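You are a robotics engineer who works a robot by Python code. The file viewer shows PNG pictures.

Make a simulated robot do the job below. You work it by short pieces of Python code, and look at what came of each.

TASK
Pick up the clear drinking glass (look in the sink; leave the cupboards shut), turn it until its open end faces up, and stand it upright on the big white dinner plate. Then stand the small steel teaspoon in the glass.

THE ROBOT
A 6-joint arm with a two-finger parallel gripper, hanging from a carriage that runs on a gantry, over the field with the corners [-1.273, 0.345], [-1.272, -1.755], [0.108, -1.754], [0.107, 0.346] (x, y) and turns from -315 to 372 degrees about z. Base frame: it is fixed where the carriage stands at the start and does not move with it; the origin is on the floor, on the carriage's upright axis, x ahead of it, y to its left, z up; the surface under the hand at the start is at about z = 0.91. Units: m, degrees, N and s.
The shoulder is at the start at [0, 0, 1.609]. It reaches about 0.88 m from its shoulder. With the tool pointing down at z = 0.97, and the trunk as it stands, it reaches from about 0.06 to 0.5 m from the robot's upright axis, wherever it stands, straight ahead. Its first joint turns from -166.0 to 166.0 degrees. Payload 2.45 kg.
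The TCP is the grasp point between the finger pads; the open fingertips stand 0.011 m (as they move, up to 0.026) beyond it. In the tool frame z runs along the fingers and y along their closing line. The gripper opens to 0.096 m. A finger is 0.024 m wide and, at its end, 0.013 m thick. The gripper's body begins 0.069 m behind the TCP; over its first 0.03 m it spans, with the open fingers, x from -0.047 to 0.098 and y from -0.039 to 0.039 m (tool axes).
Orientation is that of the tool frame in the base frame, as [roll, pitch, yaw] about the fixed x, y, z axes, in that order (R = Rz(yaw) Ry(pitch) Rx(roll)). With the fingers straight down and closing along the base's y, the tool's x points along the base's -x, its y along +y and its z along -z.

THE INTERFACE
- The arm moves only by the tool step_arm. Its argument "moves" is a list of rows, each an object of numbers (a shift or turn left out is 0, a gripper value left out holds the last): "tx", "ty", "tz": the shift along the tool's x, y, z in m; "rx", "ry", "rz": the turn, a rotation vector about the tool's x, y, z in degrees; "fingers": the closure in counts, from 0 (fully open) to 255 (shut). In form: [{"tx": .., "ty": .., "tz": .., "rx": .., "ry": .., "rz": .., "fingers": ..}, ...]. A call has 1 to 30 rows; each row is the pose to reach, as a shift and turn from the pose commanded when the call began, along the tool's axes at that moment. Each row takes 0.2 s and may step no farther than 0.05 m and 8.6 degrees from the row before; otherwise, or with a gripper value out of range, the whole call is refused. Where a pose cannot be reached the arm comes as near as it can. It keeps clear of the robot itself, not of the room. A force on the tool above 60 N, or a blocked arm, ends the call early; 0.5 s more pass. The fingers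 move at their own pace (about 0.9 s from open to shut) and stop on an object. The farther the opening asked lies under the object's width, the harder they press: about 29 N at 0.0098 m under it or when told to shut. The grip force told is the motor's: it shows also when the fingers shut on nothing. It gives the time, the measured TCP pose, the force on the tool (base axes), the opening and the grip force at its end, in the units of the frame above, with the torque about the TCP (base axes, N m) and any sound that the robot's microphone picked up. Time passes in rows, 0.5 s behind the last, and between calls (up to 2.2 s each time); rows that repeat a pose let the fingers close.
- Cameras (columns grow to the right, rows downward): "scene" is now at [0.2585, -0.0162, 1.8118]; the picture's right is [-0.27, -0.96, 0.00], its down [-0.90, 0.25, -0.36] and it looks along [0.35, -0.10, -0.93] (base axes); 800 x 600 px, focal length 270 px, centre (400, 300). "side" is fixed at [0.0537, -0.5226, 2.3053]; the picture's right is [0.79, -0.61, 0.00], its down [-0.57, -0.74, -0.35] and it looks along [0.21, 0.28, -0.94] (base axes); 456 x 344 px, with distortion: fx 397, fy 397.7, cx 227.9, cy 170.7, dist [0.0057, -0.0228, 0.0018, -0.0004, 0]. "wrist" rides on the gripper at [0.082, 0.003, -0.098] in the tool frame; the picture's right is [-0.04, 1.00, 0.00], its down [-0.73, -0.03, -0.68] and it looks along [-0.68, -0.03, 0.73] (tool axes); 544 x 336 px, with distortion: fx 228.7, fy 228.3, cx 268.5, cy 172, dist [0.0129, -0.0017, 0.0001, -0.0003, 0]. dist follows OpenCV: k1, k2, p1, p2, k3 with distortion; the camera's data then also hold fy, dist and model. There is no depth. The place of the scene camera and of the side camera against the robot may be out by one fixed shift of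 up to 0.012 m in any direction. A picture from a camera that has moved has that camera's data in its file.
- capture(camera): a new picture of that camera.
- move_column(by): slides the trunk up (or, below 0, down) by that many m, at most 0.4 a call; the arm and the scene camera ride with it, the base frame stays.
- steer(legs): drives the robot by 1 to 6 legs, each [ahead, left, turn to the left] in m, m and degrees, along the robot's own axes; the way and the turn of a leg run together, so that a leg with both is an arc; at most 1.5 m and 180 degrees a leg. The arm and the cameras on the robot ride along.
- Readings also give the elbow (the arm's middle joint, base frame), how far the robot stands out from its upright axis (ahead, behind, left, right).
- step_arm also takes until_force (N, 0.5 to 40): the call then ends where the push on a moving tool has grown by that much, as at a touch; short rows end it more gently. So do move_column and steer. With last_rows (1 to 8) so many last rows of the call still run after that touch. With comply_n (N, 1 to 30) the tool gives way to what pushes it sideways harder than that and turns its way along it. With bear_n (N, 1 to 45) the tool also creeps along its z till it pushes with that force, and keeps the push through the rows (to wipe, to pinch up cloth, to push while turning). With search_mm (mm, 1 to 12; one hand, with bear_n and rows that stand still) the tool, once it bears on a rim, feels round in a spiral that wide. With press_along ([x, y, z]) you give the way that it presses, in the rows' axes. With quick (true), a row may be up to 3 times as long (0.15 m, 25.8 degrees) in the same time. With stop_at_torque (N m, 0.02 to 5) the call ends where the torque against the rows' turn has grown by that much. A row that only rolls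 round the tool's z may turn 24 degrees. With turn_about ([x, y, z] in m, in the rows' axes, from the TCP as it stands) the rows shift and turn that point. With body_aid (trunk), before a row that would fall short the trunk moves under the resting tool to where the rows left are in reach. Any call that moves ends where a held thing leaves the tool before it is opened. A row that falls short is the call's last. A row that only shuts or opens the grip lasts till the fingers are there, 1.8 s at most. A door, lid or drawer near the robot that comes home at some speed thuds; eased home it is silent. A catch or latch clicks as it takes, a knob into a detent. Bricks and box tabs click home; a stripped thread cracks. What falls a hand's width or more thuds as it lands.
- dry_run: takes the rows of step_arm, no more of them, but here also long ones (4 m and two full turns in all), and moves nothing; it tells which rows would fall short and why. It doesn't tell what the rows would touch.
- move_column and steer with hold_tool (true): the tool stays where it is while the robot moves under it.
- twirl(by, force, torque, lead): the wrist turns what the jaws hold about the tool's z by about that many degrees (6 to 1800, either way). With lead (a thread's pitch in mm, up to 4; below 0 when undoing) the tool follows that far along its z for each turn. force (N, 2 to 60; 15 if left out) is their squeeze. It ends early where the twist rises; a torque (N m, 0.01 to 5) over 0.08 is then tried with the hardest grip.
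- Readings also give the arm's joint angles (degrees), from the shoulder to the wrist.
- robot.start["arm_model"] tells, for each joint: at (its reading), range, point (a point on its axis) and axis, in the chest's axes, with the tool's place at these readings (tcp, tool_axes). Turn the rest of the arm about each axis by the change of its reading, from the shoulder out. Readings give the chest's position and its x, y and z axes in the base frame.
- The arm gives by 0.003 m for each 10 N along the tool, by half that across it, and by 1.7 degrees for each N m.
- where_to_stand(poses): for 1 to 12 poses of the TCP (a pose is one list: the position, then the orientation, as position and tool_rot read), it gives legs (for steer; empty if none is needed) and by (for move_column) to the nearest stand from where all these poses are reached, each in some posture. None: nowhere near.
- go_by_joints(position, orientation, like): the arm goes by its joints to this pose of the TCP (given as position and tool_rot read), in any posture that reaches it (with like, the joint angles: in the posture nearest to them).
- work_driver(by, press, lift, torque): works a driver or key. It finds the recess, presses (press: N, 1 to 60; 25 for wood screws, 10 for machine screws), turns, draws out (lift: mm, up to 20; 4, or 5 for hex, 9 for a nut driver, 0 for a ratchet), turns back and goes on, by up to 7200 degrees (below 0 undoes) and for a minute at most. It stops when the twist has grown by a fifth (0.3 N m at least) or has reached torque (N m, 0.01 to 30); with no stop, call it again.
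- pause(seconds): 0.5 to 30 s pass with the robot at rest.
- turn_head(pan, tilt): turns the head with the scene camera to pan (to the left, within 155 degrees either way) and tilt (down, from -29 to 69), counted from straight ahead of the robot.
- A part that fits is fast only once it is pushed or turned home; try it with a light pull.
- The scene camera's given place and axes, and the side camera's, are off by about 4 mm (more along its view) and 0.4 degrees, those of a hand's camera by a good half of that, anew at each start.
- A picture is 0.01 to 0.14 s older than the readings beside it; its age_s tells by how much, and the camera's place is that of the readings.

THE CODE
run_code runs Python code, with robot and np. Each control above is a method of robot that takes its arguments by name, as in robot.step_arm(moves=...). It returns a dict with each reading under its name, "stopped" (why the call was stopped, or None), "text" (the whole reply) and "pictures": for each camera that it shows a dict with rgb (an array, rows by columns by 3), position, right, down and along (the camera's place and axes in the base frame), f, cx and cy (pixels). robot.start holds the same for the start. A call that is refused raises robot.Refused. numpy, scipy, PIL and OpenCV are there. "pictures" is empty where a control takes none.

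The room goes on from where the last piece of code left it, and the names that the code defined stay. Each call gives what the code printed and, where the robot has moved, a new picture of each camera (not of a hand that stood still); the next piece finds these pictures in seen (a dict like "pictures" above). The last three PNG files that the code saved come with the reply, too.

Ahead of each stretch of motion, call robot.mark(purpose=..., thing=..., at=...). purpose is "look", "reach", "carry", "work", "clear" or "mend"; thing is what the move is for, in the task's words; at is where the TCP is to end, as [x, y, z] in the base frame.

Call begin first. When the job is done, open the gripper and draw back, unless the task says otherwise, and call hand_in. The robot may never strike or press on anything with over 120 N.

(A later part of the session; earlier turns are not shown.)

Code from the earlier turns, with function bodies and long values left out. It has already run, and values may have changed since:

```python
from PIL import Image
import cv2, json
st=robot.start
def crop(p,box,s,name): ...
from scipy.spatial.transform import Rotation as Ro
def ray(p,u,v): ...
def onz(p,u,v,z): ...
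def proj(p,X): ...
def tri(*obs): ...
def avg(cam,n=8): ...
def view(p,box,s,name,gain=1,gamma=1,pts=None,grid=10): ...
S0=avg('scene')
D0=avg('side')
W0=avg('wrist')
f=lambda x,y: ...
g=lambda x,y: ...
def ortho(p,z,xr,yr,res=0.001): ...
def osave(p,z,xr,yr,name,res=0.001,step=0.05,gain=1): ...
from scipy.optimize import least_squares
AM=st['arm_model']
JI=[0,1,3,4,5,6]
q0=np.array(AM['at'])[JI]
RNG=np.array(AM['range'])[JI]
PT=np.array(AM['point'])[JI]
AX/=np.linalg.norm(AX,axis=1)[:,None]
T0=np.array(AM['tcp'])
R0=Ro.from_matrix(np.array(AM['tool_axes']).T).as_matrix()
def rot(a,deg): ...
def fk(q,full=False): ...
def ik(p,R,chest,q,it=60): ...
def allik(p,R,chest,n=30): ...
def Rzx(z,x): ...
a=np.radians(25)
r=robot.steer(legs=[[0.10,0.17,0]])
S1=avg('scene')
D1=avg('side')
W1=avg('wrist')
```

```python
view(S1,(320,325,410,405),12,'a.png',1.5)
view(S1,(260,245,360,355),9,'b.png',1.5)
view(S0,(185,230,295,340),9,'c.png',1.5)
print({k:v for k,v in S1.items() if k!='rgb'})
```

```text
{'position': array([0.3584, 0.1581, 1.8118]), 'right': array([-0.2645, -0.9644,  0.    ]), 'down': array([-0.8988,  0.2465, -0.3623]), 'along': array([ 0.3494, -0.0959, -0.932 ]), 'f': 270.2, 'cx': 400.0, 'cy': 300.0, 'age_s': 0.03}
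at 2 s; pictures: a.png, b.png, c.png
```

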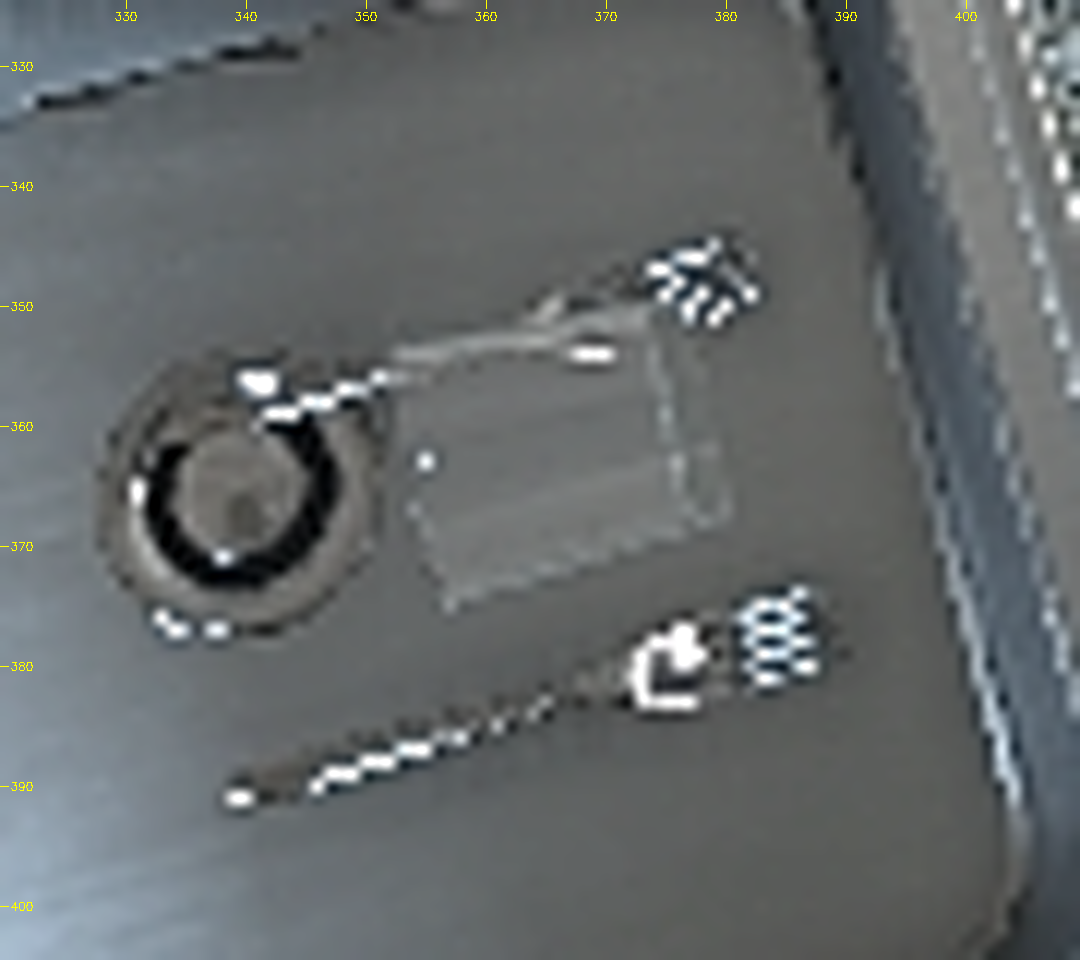

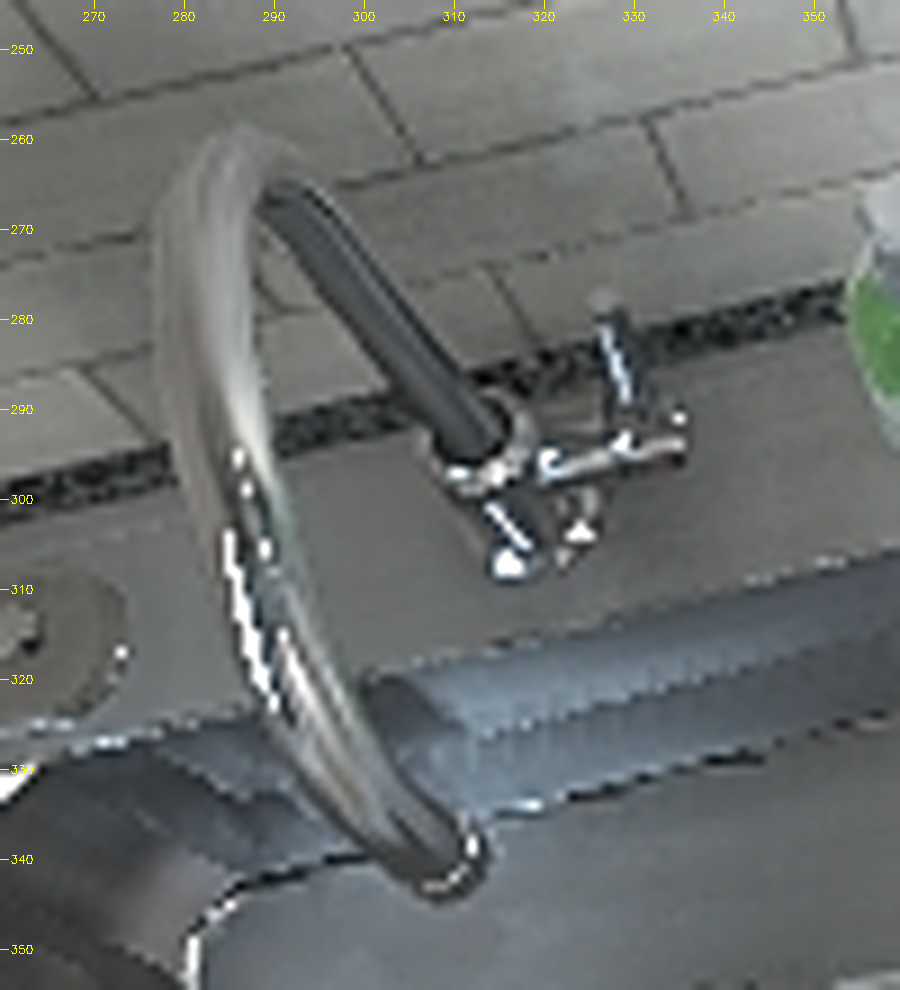

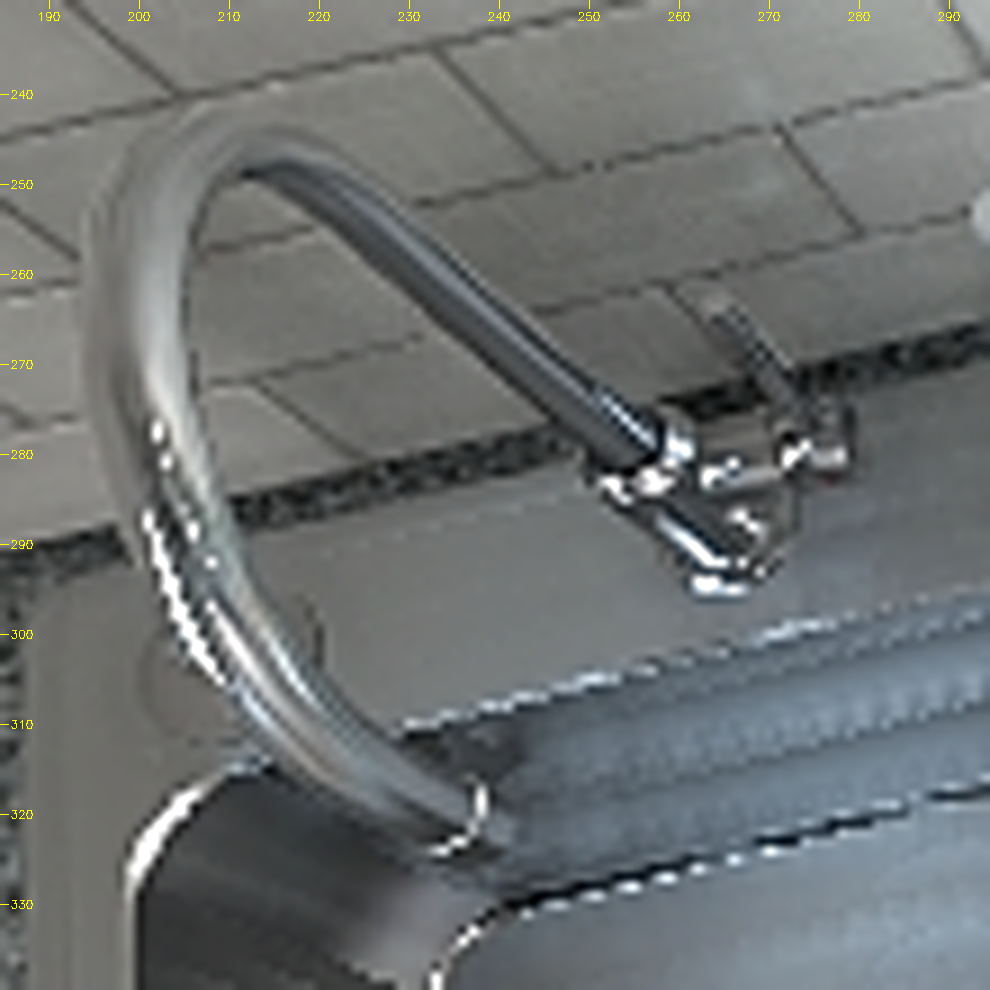

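```python
print('spout',tri((S0,237,321.5),(S1,309.3,340.3)),'tap collar',tri((S0,255.5,279.5),(S1,312.5,293.5)))
print('drain',tri((S0,290.3,352.7),(S1,339.7,365.7)))
def gray(a):
    a=cv2.cvtColor(a,cv2.COLOR_RGB2GRAY).astype(np.float32); return cv2.GaussianBlur(a,(0,0),1.2)-cv2.GaussianBlur(a,(0,0),8)
def match(pa,pb,z=.91,xr=(.2,.84),yr=(-.66,.75),w=20,s=28,thr=.55):
    A=ortho(pa,z,xr,yr);B=ortho(pb,z,xr,yr);ga,gb=gray(A),gray(B);out=[]
    for i in range(w+s,A.shape[0]-w-s,25):
        for j in range(w+s,A.shape[1]-w-s,25):
            t=ga[i-w:i+w+1,j-w:j+w+1]
            if (A[i-w:i+w+1,j-w:j+w+1].sum(2)==0).mean()>.01 or np.median(np.abs(t))<4: continue
            m=cv2.matchTemplate(gb[i-w-s:i+w+s+1,j-w-s:j+w+s+1],t,cv2.TM_CCOEFF_NORMED)
            a,b=np.unravel_index(m.argmax(),m.shape)
            if m[a,b]<thr or a in(0,2*s) or b in (0,2*s):continue
            m2=m.copy();m2[max(a-5,0):a+6,max(b-5,0):b+6]=0
            if m2.max()>.75*m[a,b]:continue
            da=.5*(m[a-1,b]-m[a+1,b])/(m[a-1,b]-2*m[a,b]+m[a+1,b]);db=.5*(m[a,b-1]-m[a,b+1])/(m[a,b-1]-2*m[a,b]+m[a,b+1])
            Xa=np.array([xr[1]-i*.001,yr[1]-j*.001,z]);Xb=Xa-np.array([(a+da-s)*.001,(b+db-s)*.001,0])
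            out.append(np.r_[proj(pa,Xa)[0],proj(pb,Xb)[0]])
    return np.array(out)
def rays(p,uv):
    uv=np.atleast_2d(uv).astype(float)
    if 'dist' in p:
        K=np.array([[p['f'],0,p['cx']],[0,p['fy'],p['cy']],[0,0,1]]); xy=cv2.undistortPoints(uv[:,None].copy(),K,np.array(p['dist'],float))[:,0]
    else: xy=(uv-[p['cx'],p['cy']])/p['f']
    return p['along']+xy[:,:1]*p['right']+xy[:,1:]*p['down']
def onzs(p,uv,z):
    d=rays(p,uv); return p['position']+d*((z-p['position'][2])/d[:,2:])
def kind(p): return {800:0,456:1,544:2}[p['rgb'].shape[1]]
def corr(p,c=None):
    c=CAL if c is None else c
    k=kind(p);v=c[6*k:6*k+6];M=np.c_[p['right'],p['down'],p['along']];q=dict(p)
    q['position']=p['position']+M@v[:3];M=M@Ro.from_rotvec(v[3:]).as_matrix();q['right'],q['down'],q['along']=M.T;return q
PAIRS=[]
for na,nb in [('W0','W1'),('S0','S1'),('W0','S0'),('W0','S1'),('W1','S0'),('W1','S1'),('W0','D1'),('W1','D1'),('S0','D1'),('S1','D0')]:
    m=match(globals()[na],globals()[nb]);print(na,nb,len(m))
    if len(m):PAIRS.append((globals()[na],globals()[nb],m))
SIG=np.r_[[.007,.007,.009],[np.radians(.4)]*3,[.007,.007,.009],[np.radians(.4)]*3,[.002,.002,.003],[np.radians(.25)]*3]
def calres(c,zs=.005,z0=.91):
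    R=[c[:18]/SIG,[(c[18]-z0)/zs]]
    for pa,pb,m in PAIRS:
        e=(onzs(corr(pa,c),m[:,:2],c[18])-onzs(corr(pb,c),m[:,2:],c[18]))[:,:2].ravel()/.001
        R.append(np.sign(e)*np.sqrt(np.log1p(e*e))*min(1,np.sqrt(12/len(m))))
    return np.concatenate(R)
CAL=least_squares(calres,np.r_[np.zeros(18),.91],x_scale=.005).x
print(CAL[:18].reshape(3,6)*[1e3,1e3,1e3,57.3,57.3,57.3],CAL[18])
for pa,pb,m in PAIRS:
    e=(onzs(corr(pa),m[:,:2],CAL[18])-onzs(corr(pb),m[:,2:],CAL[18]))[:,:2];print(np.median(e,0).round(4),np.median(np.abs(e),0).round(4))
```

```text
spout (array([0.5677, 0.3399, 1.134 ]), [0.0002, 0.0002]) tap collar (array([0.7604, 0.3429, 1.0002]), [0.0006, 0.0006])
drain (array([0.5532, 0.3421, 0.765 ]), [0.0, 0.0])
W0 W1 156
S0 S1 308
W0 S0 169
W0 S1 162
W1 S0 116
W1 S1 123
W0 D1 247
W1 D1 170
S0 D1 374
S1 D0 281
[[ 4.10802612  3.53801258  8.46572647 -0.09106954  0.50240693  0.16152336]
 [-7.92541875  6.61371595  4.42733239 -0.10412073 -0.02990209  0.02967218]
 [ 0.35062557  1.37327498 -0.24687034 -0.34836481 -0.20017894  0.21580558]] 0.9099216675539266
[-0.001   0.0002] [0.001  0.0002]
[ 0.001  -0.0004] [0.001  0.0004]
[-0.001   0.0005] [0.001  0.0005]
[-0.0003  0.0002] [0.0004 0.0003]
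[ 0.0001 -0.0001] [0.0002 0.0002]
[ 0.0009 -0.0004] [0.0009 0.0004]
[-0.0005  0.0002] [0.0006 0.0003]
[ 0.0005 -0.0002] [0.0005 0.0002]
[ 0.0004 -0.0002] [0.0004 0.0002]
[-0.0006  0.0001] [0.0006 0.0002]
at 2 s; pictures: none, as the robot has not moved
```

```python
s0,s1,d0,d1,w0,w1=[corr(p) for p in (S0,S1,D0,D1,W0,W1)]
print('spout',tri((s0,237,321.5),(s1,309.3,340.3)),tri((s0,237,321.5),(s1,309.3,340.3),(d0,*g(540,185))),'tap collar',tri((s0,255.5,279.5),(s1,312.5,293.5)))
print('drain',tri((s0,290.3,352.7),(s1,339.7,365.7)),tri((s0,290.3,352.7),(s1,339.7,365.7),(d0,202.7,87.7),(w0,523,35)))
print('fork end',tri((s0,289,376.5),(s1,338.6,390),(d0,184,95.3)))
print('glass base c',tri((s0,328,345.5),(d0,218.7,108.7),(s1,378.5,359)))
for z in (.77,.78,.79):
    print(z,[onz(s1,u,v,z).round(4) for u,v in [(356.5,375.3),(352,353.5),(380.5,367.7),(376.5,349.5)]])
osave(s1,.78,(.42,.68),(.1,.42),'a.png',res=.0003,step=.02,gain=1.6)
osave(d0,.78,(.42,.68),(.1,.42),'b.png',res=.0003,step=.02,gain=1.4)
osave(w0,.78,(.42,.68),(.1,.42),'c.png',res=.0003,step=.02,gain=1.5)
```

```text
spout (array([0.5666, 0.3311, 1.1194]), [0.0007, 0.0007]) (array([0.5679, 0.3328, 1.1141]), [0.0016, 0.0003, 0.0013]) tap collar (array([0.7599, 0.3322, 0.984 ]), [0.0009, 0.0009])
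drain (array([0.5505, 0.3306, 0.7505]), [0.0005, 0.0005]) (array([0.5505, 0.3306, 0.7479]), [0.0012, 0.0007, 0.0022, 0.0019])
fork end (array([0.4658, 0.3543, 0.7338]), [0.0017, 0.0007, 0.0014])
glass base c (array([0.53  , 0.18  , 0.7858]), [0.0017, 0.0014, 0.0019])
0.77 [array([0.4956, 0.2746, 0.77  ]), array([0.5786, 0.2738, 0.77  ]), array([0.4983, 0.1825, 0.77  ]), array([0.5684, 0.1805, 0.77  ])]
0.78 [array([0.4942, 0.2734, 0.78  ]), array([0.5765, 0.2727, 0.78  ]), array([0.4969, 0.1822, 0.78  ]), array([0.5664, 0.1803, 0.78  ])]
0.79 [array([0.4929, 0.2722, 0.79  ]), array([0.5744, 0.2715, 0.79  ]), array([0.4956, 0.1819, 0.79  ]), array([0.5643, 0.18  , 0.79  ])]
at 2 s; pictures: a.png, b.png, c.png
```

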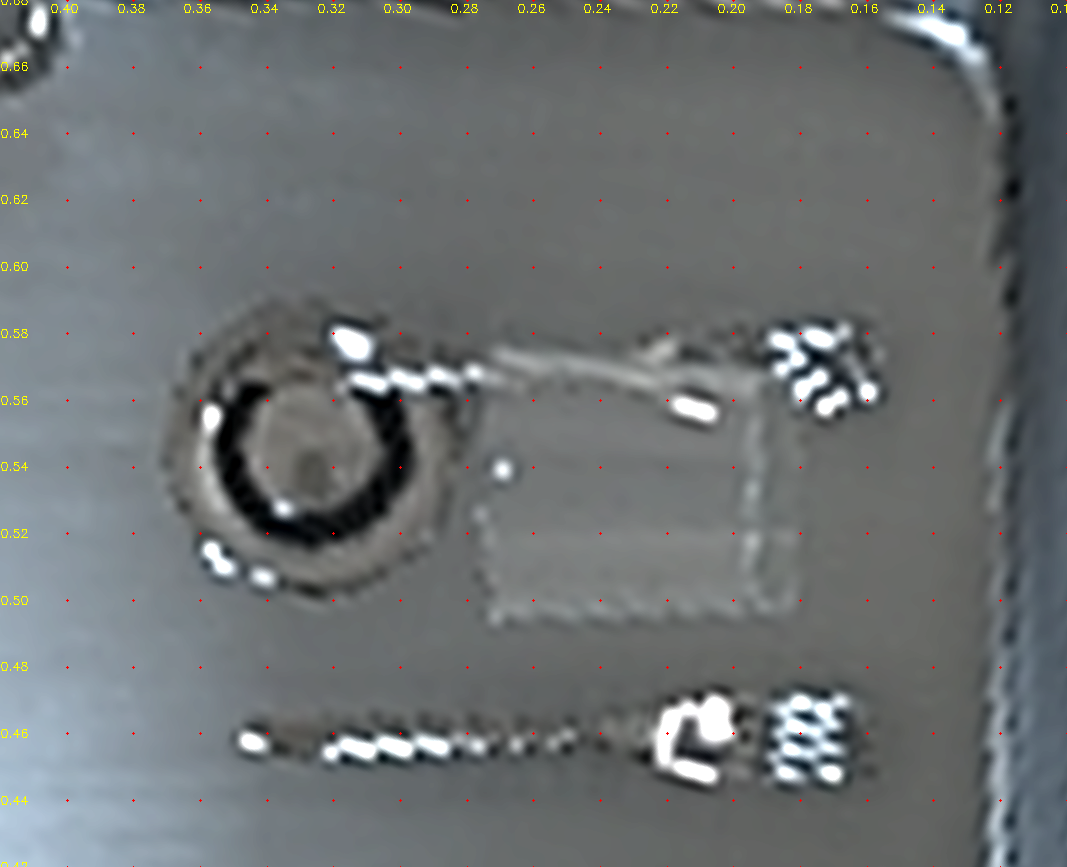

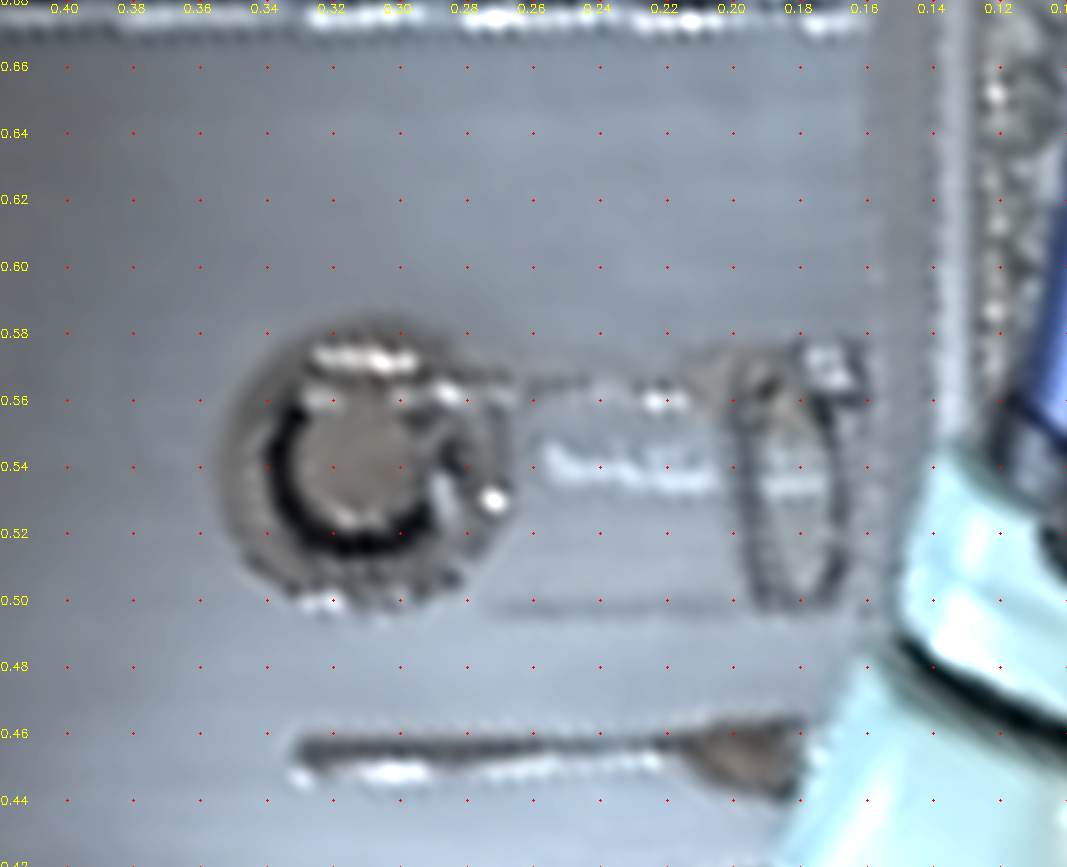

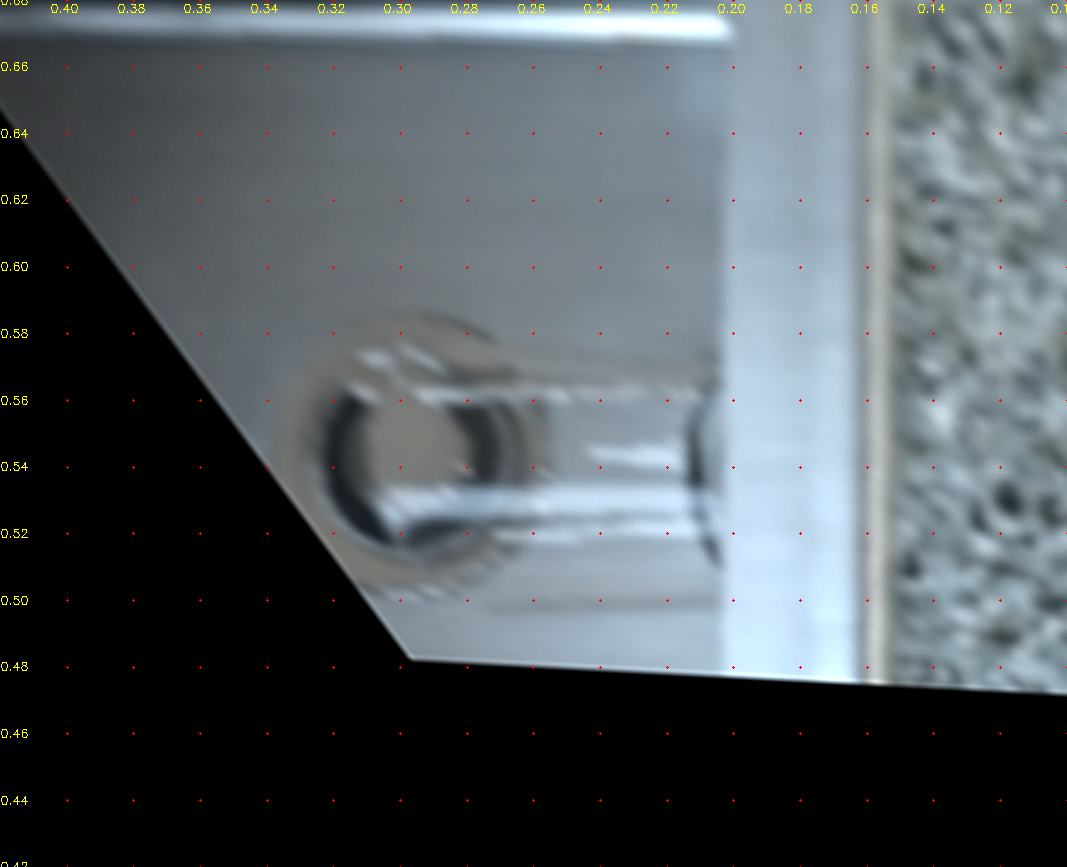

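```python
from scipy.interpolate import PchipInterpolator
from scipy.spatial.transform import Slerp
def pose(r): return np.array(r['position'],float),Ro.from_euler('xyz',r['tool_rot'],degrees=True).as_matrix()
def qof(r): return np.array(r['joint angles'])[JI]
def dense(keys,N=400):
    ps=np.array([k[0] for k in keys],float);Rs=[k[1] for k in keys]
    d=[max(np.linalg.norm(ps[i+1]-ps[i])/.05,np.degrees(Ro.from_matrix(Rs[i+1]@Rs[i].T).magnitude())/8.6,1e-3) for i in range(len(keys)-1)]
    t=np.r_[0,np.cumsum(d)];tt=np.linspace(0,t[-1],N)
    Q=[Ro.from_matrix(R).as_quat() for R in Rs]
    for i in range(1,len(Q)):
        if Q[i]@Q[i-1]<0:Q[i]=-Q[i]
    return PchipInterpolator(t,ps)(tt),Ro.from_quat(PchipInterpolator(t,np.array(Q))(tt))
def timed(Pd,Rd,v=.04,w=7.5,ramp=2):
    s=np.r_[0,np.cumsum(np.maximum(np.linalg.norm(np.diff(Pd,axis=0),axis=1)/v,np.degrees((Rd[1:]*Rd[:-1].inv()).magnitude())/w)+1e-9)]
    n=1
    while True:
        sp=np.array([min(1,(i+1)/(ramp+1),(n-i)/(ramp+1)) for i in range(n)])
        if sp.sum()>=s[-1]:break
        n+=1
    ss=np.minimum(np.cumsum(sp)/sp.sum()*s[-1],s[-1])
    return [(np.array([np.interp(x,s,Pd[:,k]) for k in range(3)]),R.as_matrix()) for x,R in zip(ss,Slerp(s,Rd)(ss))]
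def path(r,keys,**k): return timed(*dense([pose(r)]+keys),**k)
def rows(r,pth,fingers=None):
    p0,Rr=pose(r);out=[]
    for i,(p,R) in enumerate(pth):
        t=Rr.T@(p-p0);v=Ro.from_matrix(Rr.T@R).as_rotvec(degrees=True)
        row=dict(zip(('tx','ty','tz','rx','ry','rz'),[round(float(x),5) for x in np.r_[t,v]]))
        if fingers is not None:
            fv=fingers(i,len(pth)) if callable(fingers) else fingers
            if fv is not None: row['fingers']=int(fv)
        out.append(row)
    return out
def check(r,pth,chest=None,q=None,every=2):
    ch=np.array(r['chest position']) if chest is None else np.array(chest);q=qof(r) if q is None else q
    for i,(p,R) in enumerate(pth):
        q,e=ik(p,R,ch,q);pts=fk(q,True)[2]+ch
        if i%every==0 or i==len(pth)-1 or e>1e-3:print(i,p.round(3),'q',q.round(0),'err %.4f'%e,'elb',pts[2].round(2),'wr',pts[4].round(3),'cam',(p+R@[.082,0,-.098]).round(3))
    return q
def Rgl(a,yaw=0): 
    a=np.radians(a);return rot([0,0,1],yaw)@Rzx([0,-np.sin(a),-np.cos(a)],[0,1,0])
pth=path(r,[([.533,.175,1.135],Rgl(0,-2))]);check(r,pth)
print(robot.dry_run(moves=rows(r,pth))['text'])
```

```text
0 [ 0.581 -0.036  1.216] q [  23.   35.   80.   -0. -115.  -21.] err 0.0005 elb [0.31 0.08 1.34] wr [ 0.58  -0.035  1.438] cam [ 0.499 -0.032  1.314]
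1 [ 0.578 -0.024  1.211] q [  22.   34.   82.   -0. -115.  -15.] err 0.0020 elb [0.31 0.09 1.33] wr [ 0.578 -0.023  1.433] cam [ 0.497 -0.013  1.309]
2 [ 0.574 -0.006  1.205] q [  21.   32.   84.   -0. -115.   -7.] err 0.0034 elb [0.3  0.1  1.33] wr [ 0.574 -0.006  1.426] cam [0.494 0.014 1.303]
3 [0.57  0.011 1.198] q [  19.   30.   86.   -0. -115.    2.] err 0.0039 elb [0.3  0.11 1.32] wr [0.57  0.011 1.42 ] cam [0.494 0.04  1.296]
4 [0.567 0.027 1.192] q [  17.   28.   88.   -0. -115.   11.] err 0.0037 elb [0.29 0.11 1.31] wr [0.566 0.027 1.414] cam [0.494 0.066 1.29 ]
5 [0.563 0.043 1.186] q [  16.   27.   89.   -0. -115.   20.] err 0.0029 elb [0.28 0.12 1.31] wr [0.563 0.043 1.407] cam [0.496 0.09  1.284]
6 [0.559 0.059 1.18 ] q [  14.   25.   90.   -0. -115.   28.] err 0.0014 elb [0.28 0.13 1.3 ] wr [0.559 0.059 1.401] cam [0.499 0.114 1.278]
8 [0.552 0.09  1.168] q [  10.   22.   92.   -0. -115.   46.] err 0.0000 elb [0.27 0.14 1.29] wr [0.552 0.091 1.389] cam [0.507 0.159 1.265]
10 [0.545 0.123 1.155] q [   7.   20.   94.   -0. -114.   64.] err 0.0000 elb [0.25 0.16 1.29] wr [0.545 0.123 1.377] cam [0.518 0.2   1.253]
12 [0.537 0.157 1.142] q [   2.   18.   95.   -0. -112.   83.] err 0.0000 elb [0.24 0.17 1.28] wr [0.537 0.157 1.364] cam [0.53  0.239 1.24 ]
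14 [0.533 0.175 1.135] q [  -0.   17.   95.    0. -111.   92.] err 0.0000 elb [0.24 0.17 1.28] wr [0.533 0.175 1.357] cam [0.536 0.257 1.233]
would fall short: row 4 (row 4: joint 5 at its end (1 is at the shoulder); short by 0.01 m and 4.0 degrees; another posture of the arm reaches the last pose; with body_aid the robot looks for a place from which the rows are in reach)
at 2 s; pictures: scene, wrist, side
```

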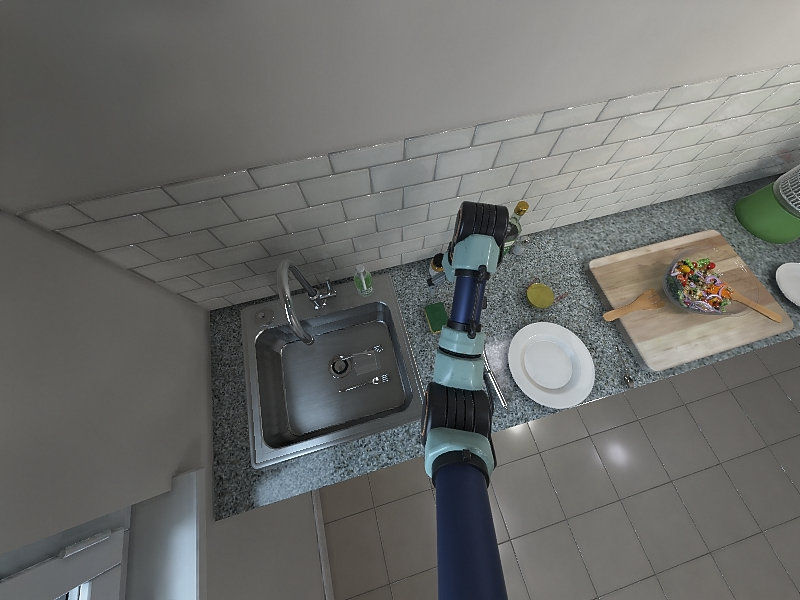

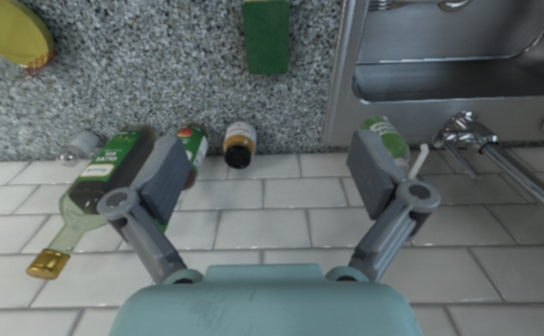

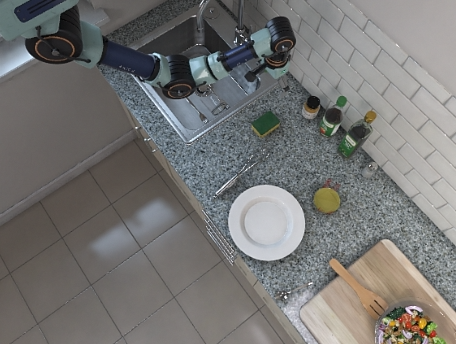

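```python
def jpath(r,keys,**k):
    ch=np.array(r['chest position']);p0,Rr=pose(r);q=qof(r)
    pf,Rf=fk(q);ch=p0-pf;dR=Rr@Rf.T
    Q=[q]
    for p,R in keys:
        q,e=ik(p,dR.T@R,ch,q);assert e<1e-3,(e,q);Q.append(q)
    Q=np.array(Q);t=np.r_[0,np.cumsum(np.linalg.norm(np.diff(Q,axis=0),axis=1))]
    F=[fk(q) for q in PchipInterpolator(t,Q)(np.linspace(0,t[-1],300))]
    return timed(np.array([f[0]+ch for f in F]),Ro.from_matrix([dR@f[1] for f in F]),**k)
pth=jpath(r,[([.533,.175,1.11],Rgl(0,-2))]);check(r,pth,every=3)
mv=rows(r,pth);t=robot.dry_run(moves=mv)['text'];print(t)
if 'would fall short' not in t:
    robot.mark(purpose="reach",thing="clear drinking glass",at=[0.533,0.224,0.783])
    r=robot.step_arm(moves=mv);print(r['text'])
    S2=avg('scene');D2=avg('side');W2=avg('wrist');r2=r
```

```text
0 [ 0.583 -0.036  1.215] q [  23.   35.   80.   -0. -115.  -21.] err 0.0000 elb [0.32 0.08 1.34] wr [ 0.582 -0.035  1.437] cam [ 0.501 -0.032  1.313]
3 [0.583 0.012 1.19 ] q [  18.   31.   82.   -0. -113.    3.] err 0.0000 elb [0.3  0.11 1.32] wr [0.582 0.013 1.412] cam [0.506 0.042 1.288]
6 [0.576 0.065 1.164] q [  13.   27.   85.   -0. -111.   30.] err 0.0000 elb [0.29 0.13 1.31] wr [0.575 0.065 1.386] cam [0.515 0.12  1.262]
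9 [0.562 0.115 1.139] q [   7.   22.   88.   -0. -110.   56.] err 0.0000 elb [0.27 0.15 1.29] wr [0.561 0.115 1.361] cam [0.525 0.188 1.237]
12 [0.541 0.161 1.117] q [   2.   17.   90.   -0. -108.   83.] err 0.0000 elb [0.24 0.17 1.28] wr [0.541 0.161 1.339] cam [0.534 0.242 1.215]
14 [0.533 0.175 1.11 ] q [  -0.   16.   91.    0. -107.   92.] err 0.0000 elb [0.23 0.17 1.28] wr [0.533 0.175 1.332] cam [0.536 0.257 1.208]
every row is in reach
time: 5.3
position: [0.5327, 0.1755, 1.1095]
tool_rot: [180.0, -0.1, 87.9]
wrist_force: [0.2, -0.6, -0.1]
ft_torque: [-0.02, -0.01, -0.01]
gripper_width: 0.0961
gripper_force: 0.0
joint angles: [0.0, 15.8, 0.0, 91.2, -0.1, -106.9, 92.3]
elbow: [0.2319, 0.1743, 1.2787]
joints allow a turn about the tool's z of: [80.0, -260.0]
trunk travel left (down, up): [-0.563, 0.039]
robot x, y, heading: [0.1001, 0.1714, 0.0]
stands out: [0.503, 0.094, 0.109, 0.125]
chest position: [0.0992, 0.1746, 1.6095]
chest axes: [[1.0, 0.0023, 0.0], [-0.0023, 1.0, 0.0], [0.0, 0.0, 1.0]]
head pan, tilt: [-15.5, 68.8]
at 5 s; pictures: scene, wrist, side
```

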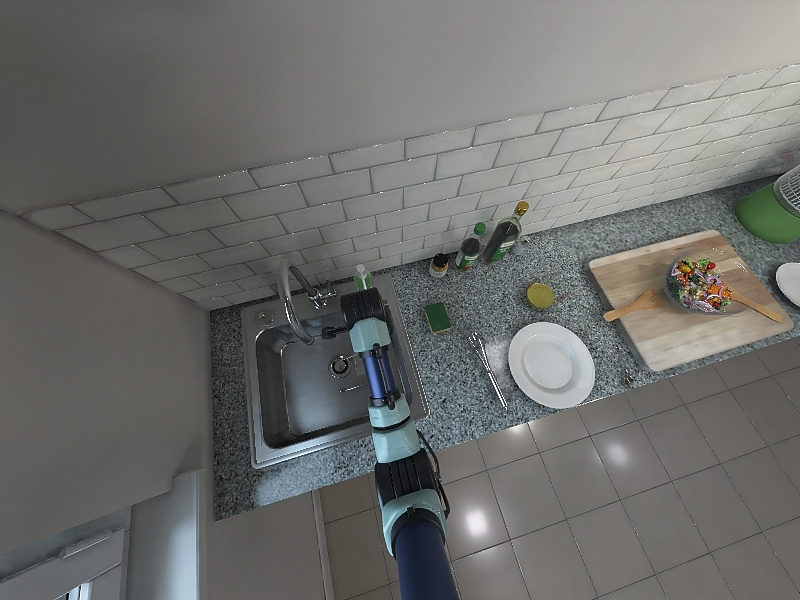

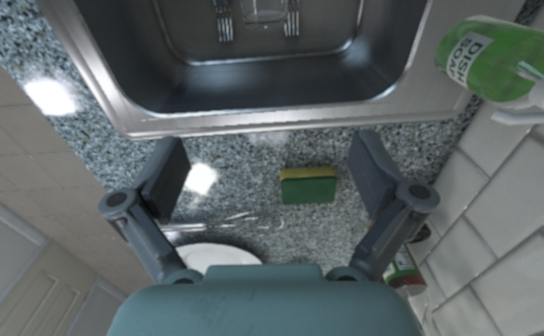

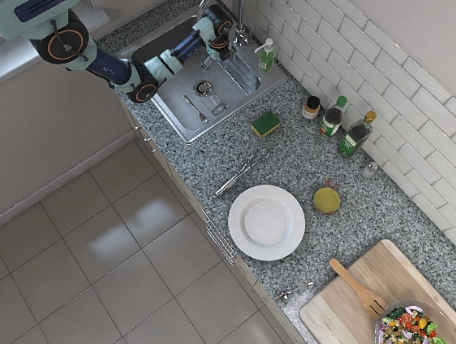

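```python
robot.mark(purpose="reach",thing="clear drinking glass",at=[0.533,0.224,0.783])
r=robot.move_column(by=-0.19);print(r['text'])
S3=avg('scene');D3=avg('side');W3=avg('wrist');r3=r
view(W2,(190,0,340,70),7,'a.png',1.8)
view(W3,(150,0,390,120),5,'b.png',1.5)
view(D2,(170,65,245,135),14,'c.png',1.3)
```

```text
time: 8.1
position: [0.5342, 0.1756, 0.9209]
tool_rot: [180.0, 0.0, 88.0]
wrist_force: [0.8, 0.6, -0.4]
ft_torque: [-0.02, -0.02, 0.05]
gripper_width: 0.0961
gripper_force: 0.0
joint angles: [0.0, 15.9, 0.0, 91.2, -0.1, -107.0, 92.1]
elbow: [0.2318, 0.1747, 1.0874]
trunk travel left (down, up): [-0.373, 0.229]
robot x, y, heading: [0.1002, 0.1714, 0.0]
stands out: [0.503, 0.094, 0.108, 0.125]
chest position: [0.1002, 0.1731, 1.418]
chest axes: [[1.0, 0.0023, 0.0], [-0.0023, 1.0, 0.0], [0.0, 0.0, 1.0]]
head pan, tilt: [-15.5, 68.8]
at 8 s; pictures: scene, wrist, side, a.png, b.png, c.png
```

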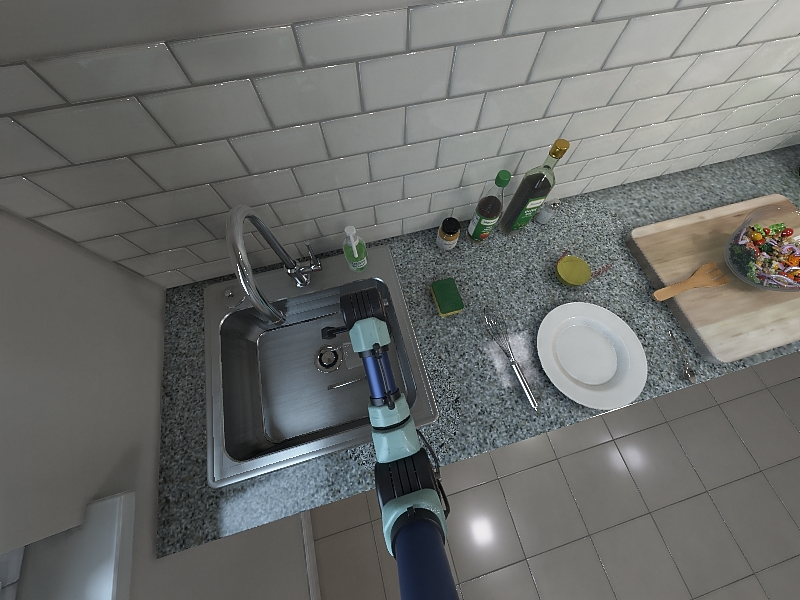

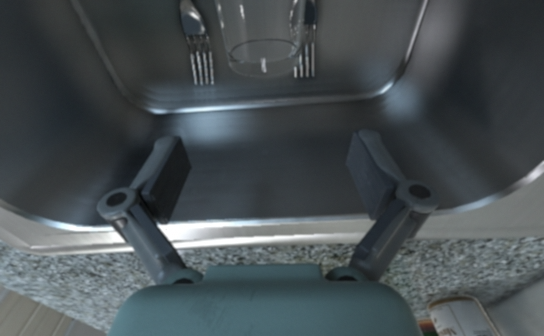

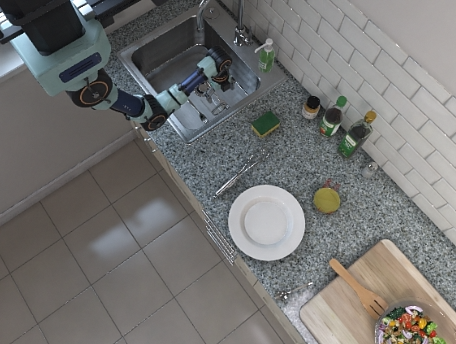

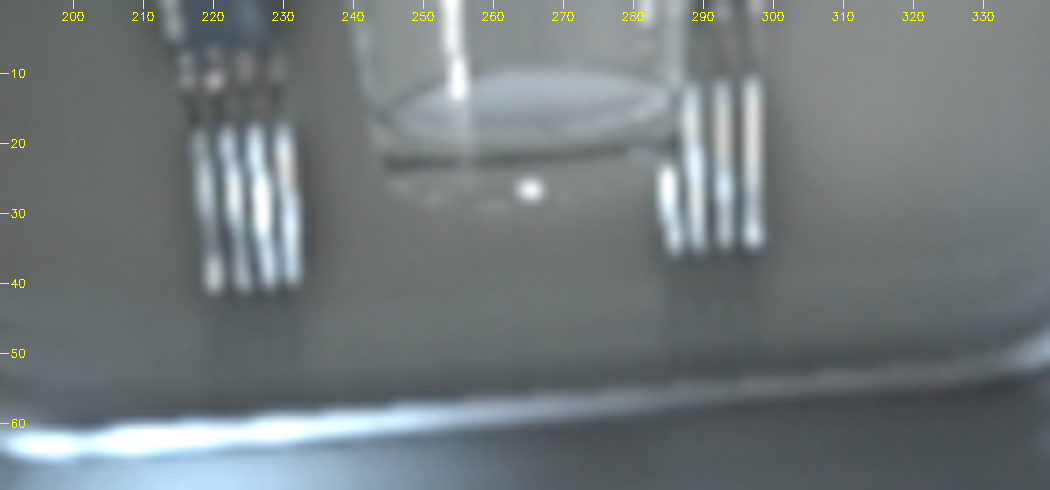

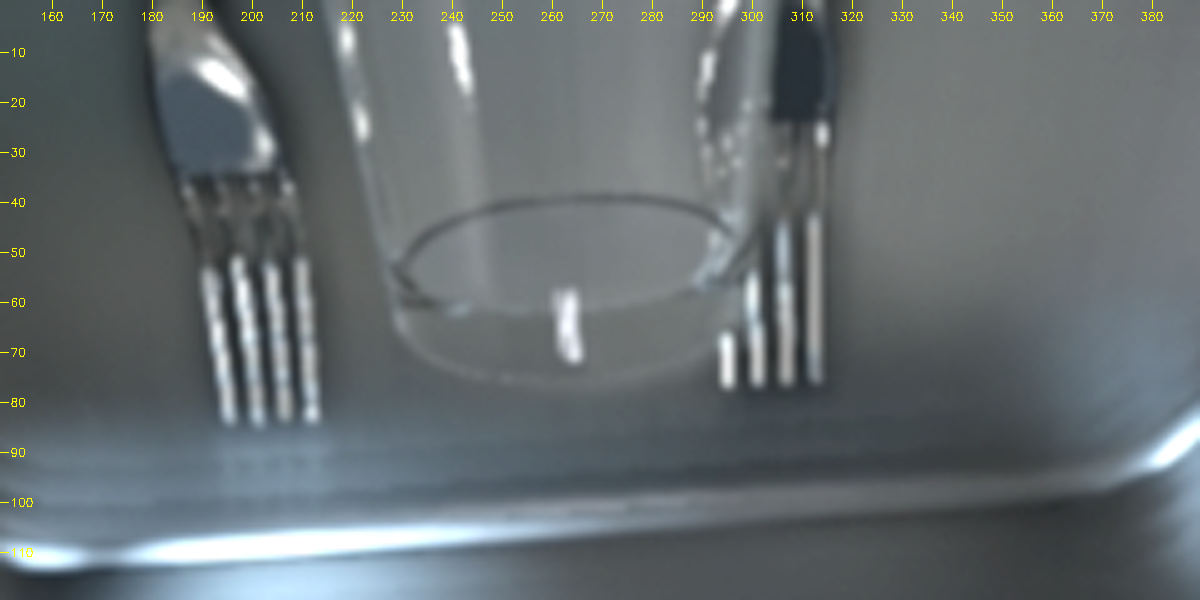

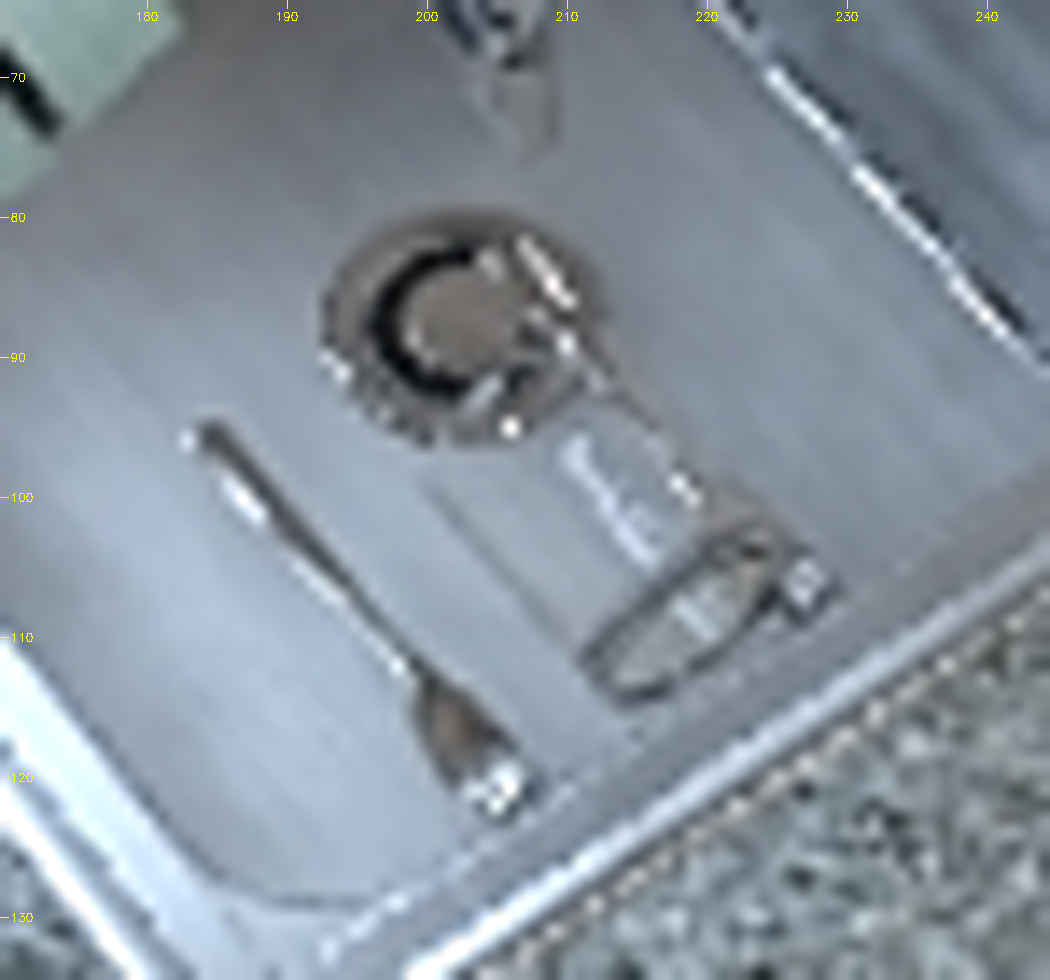

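```python
for na,nb in [('W2','S2'),('W2','D2'),('W2','W1'),('S3','S2'),('S3','W0'),('S3','W1'),('S3','D3')]:
    m=match(globals()[na],globals()[nb]);print(na,nb,len(m))
    if len(m)>10:PAIRS.append((globals()[na],globals()[nb],m))
CAL=least_squares(calres,CAL,x_scale=.005).x
print((CAL[:18].reshape(3,6)*[1e3,1e3,1e3,57.3,57.3,57.3]).round(2),CAL[18])
s0,s1,s2,s3,d0,d2,w0,w1,w2,w3=[corr(p) for p in (S0,S1,S2,S3,D0,D2,W0,W1,W2,W3)]
for a_,b_ in [((220,41),(195.5,84)),((231.5,40),(212,83.5)),((286,36),(295,77)),((297.3,35),(312.7,76))]: print('tine',tri((w2,*a_),(w3,*b_)))
print('tines1',tri((w2,225.7,40.7),(w3,203.8,84),(d2,206.7,122.3)),'tines2',tri((w2,291.6,35.5),(w3,304,76.7),(d2,228.3,107.8)))
def circ(c,ax,rad,n=90):
    ax=np.array(ax,float)/np.linalg.norm(ax);u=np.cross(ax,[1,0,0.01] if abs(ax[0])<.9 else [0,1,0]);u/=np.linalg.norm(u);v=np.cross(ax,u);t=np.linspace(0,2*np.pi,n)
    return np.array(c)+rad*(np.outer(np.cos(t),u)+np.outer(np.sin(t),v))
def sil(p,c,ax,r0,r1_,L,n=30):
    out=[[],[]];o=p['position'];k=(r1_-r0)/L
    w=o-c;h=w@ax;wp=w-h*ax;D=np.linalg.norm(wp);e1=wp/D;e2=np.cross(ax,e1);ca=np.clip((r0+k*h)/D,-1,1);sa=np.sqrt(1-ca*ca)
    s=np.linspace(0,L,n)[:,None]
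    return [c+s*ax+(r0+k*s)*(ca*e1+sg*sa*e2) for sg in(1,-1)]
def dpoly(pts,poly):
    pts=np.array(pts,float);a=poly[:-1];d=poly[1:]-a
    t=np.clip(((pts[:,None]-a)*d).sum(2)/((d*d).sum(1)+1e-12),0,1);return np.linalg.norm(pts[:,None]-a-t[...,None]*d,axis=2).min(1)
def gl(x):
    ax=np.array([x[3],1,x[4]]);return x[:3],ax/np.linalg.norm(ax),x[5],x[6],x[7]
OB=[(w3,'s',[(216,2),(218.5,15),(222,31),(225,44),(228.3,60),(304.5,2),(303.5,20),(302,40)]),
(w3,'b',[(230.5,67),(240,73),(250,75.3),(264,76.3),(280,74.3),(290,70.5)]),
(w3,'i',[(229,53),(240,44),(250,40.7),(268,39),(285,41.3),(295,46),(240,61.5),(255,62),(275,60.5),(290,56)]),
(w2,'s',[(239.7,2),(241.3,12),(243.5,21),(287.7,2),(287,10)]),(w2,'b',[(251,28),(260,29.2)]),
(w2,'i',[(246,17),(252,12.3),(265,9.7),(278,10.5),(285,14)]),
(d2,'s',[(200.5,99.5),(205,104.8),(210,110.3)]),(d2,'b',[(213.5,113.8),(216,114.2),(223.5,108.5),(225.3,105.5)]),
(d2,'i',[(212,111),(216,107),(221,103.5)]),(d2,'m',[(199.8,98.7)]),
(s1,'s',[(357,375),(366,372),(376,369),(353,353.5),(363,352),(372,350.3)]),(s1,'m',[(356.5,374.5),(354,367),(352.7,358)]),(s1,'b',[(380,366.5),(378.7,362)]),
(s0,'s',[(315,358),(322,356),(328,354.3)]),(s0,'m',[(304.5,360)]),
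(w0,'s',[(490,13.3),(505,11.7),(522,10)]),(w0,'m',[(524.5,9.8)]),(w0,'i',[(482.5,23),(480,33),(476,41),(472,47)])]
def gres(x):
    c,ax,r0,r1_,L=gl(x);R=[]
    for p,k,pts in OB:
        if k=='s': R.append(np.minimum(*[dpoly(pts,proj(p,s)) for s in sil(p,c,ax,r0,r1_,L)]))
        else:
            C={'b':circ(c,ax,r0),'m':circ(c+ax*L,ax,r1_),'i':circ(c+ax*x[8],ax,x[9])}[k];R.append(dpoly(pts,proj(p,C)))
    R.append([(x[4]-(r1_-r0)/L)/.01]);return np.concatenate(R)
sol=least_squares(gres,[.53,.18,.78,.02,.05,.035,.04,.092,.013,.033],x_scale=.01,loss='soft_l1');G=sol.x;print(G.round(4),np.abs(sol.fun).mean())
def gpts(p,c,ax,r0,r1_,L): return proj(p,np.vstack([circ(c,ax,r0,50),circ(c+ax*L,ax,r1_,50),circ(c+ax*G[8],ax,G[9],50)]+sil(p,c,ax,r0,r1_,L,15)))
view(W3,(150,0,390,120),5,'a.png',1.5,pts=gpts(w3,*gl(G)))
view(S1,(320,325,410,405),10,'b.png',1.5,pts=gpts(s1,*gl(G)))
view(S3,(305,325,385,400),10,'c.png',1.5,pts=gpts(s3,*gl(G)))
```

```text
W2 S2 123
W2 D2 119
W2 W1 78
S3 S2 558
S3 W0 263
S3 W1 235
S3 D3 447
[[  3.69   4.47   6.92  -0.26   0.53   0.18]
 [-10.32   8.07   3.88  -0.1   -0.1    0.05]
 [  1.71   0.18  -2.5   -0.1   -0.23   0.2 ]] 0.9103915458886738
tine (array([0.446 , 0.1579, 0.753 ]), [0.0001, 0.0001])
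tine (array([0.4676, 0.1595, 0.7601]), [0.0002, 0.0002])
tine (array([0.5631, 0.1553, 0.7495]), [0.0002, 0.0002])
tine (array([0.5829, 0.156 , 0.7528]), [0.0001, 0.0001])
tines1 (array([0.457 , 0.1641, 0.7689]), [0.0036, 0.0038, 0.0069]) tines2 (array([0.5693, 0.1636, 0.7758]), [0.0031, 0.0014, 0.0031])
[0.5295 0.1833 0.7757 0.0348 0.0561 0.0346 0.0398 0.0909 0.0108 0.0319] 0.41790458090037125
at 8 s; pictures: a.png, b.png, c.png
```

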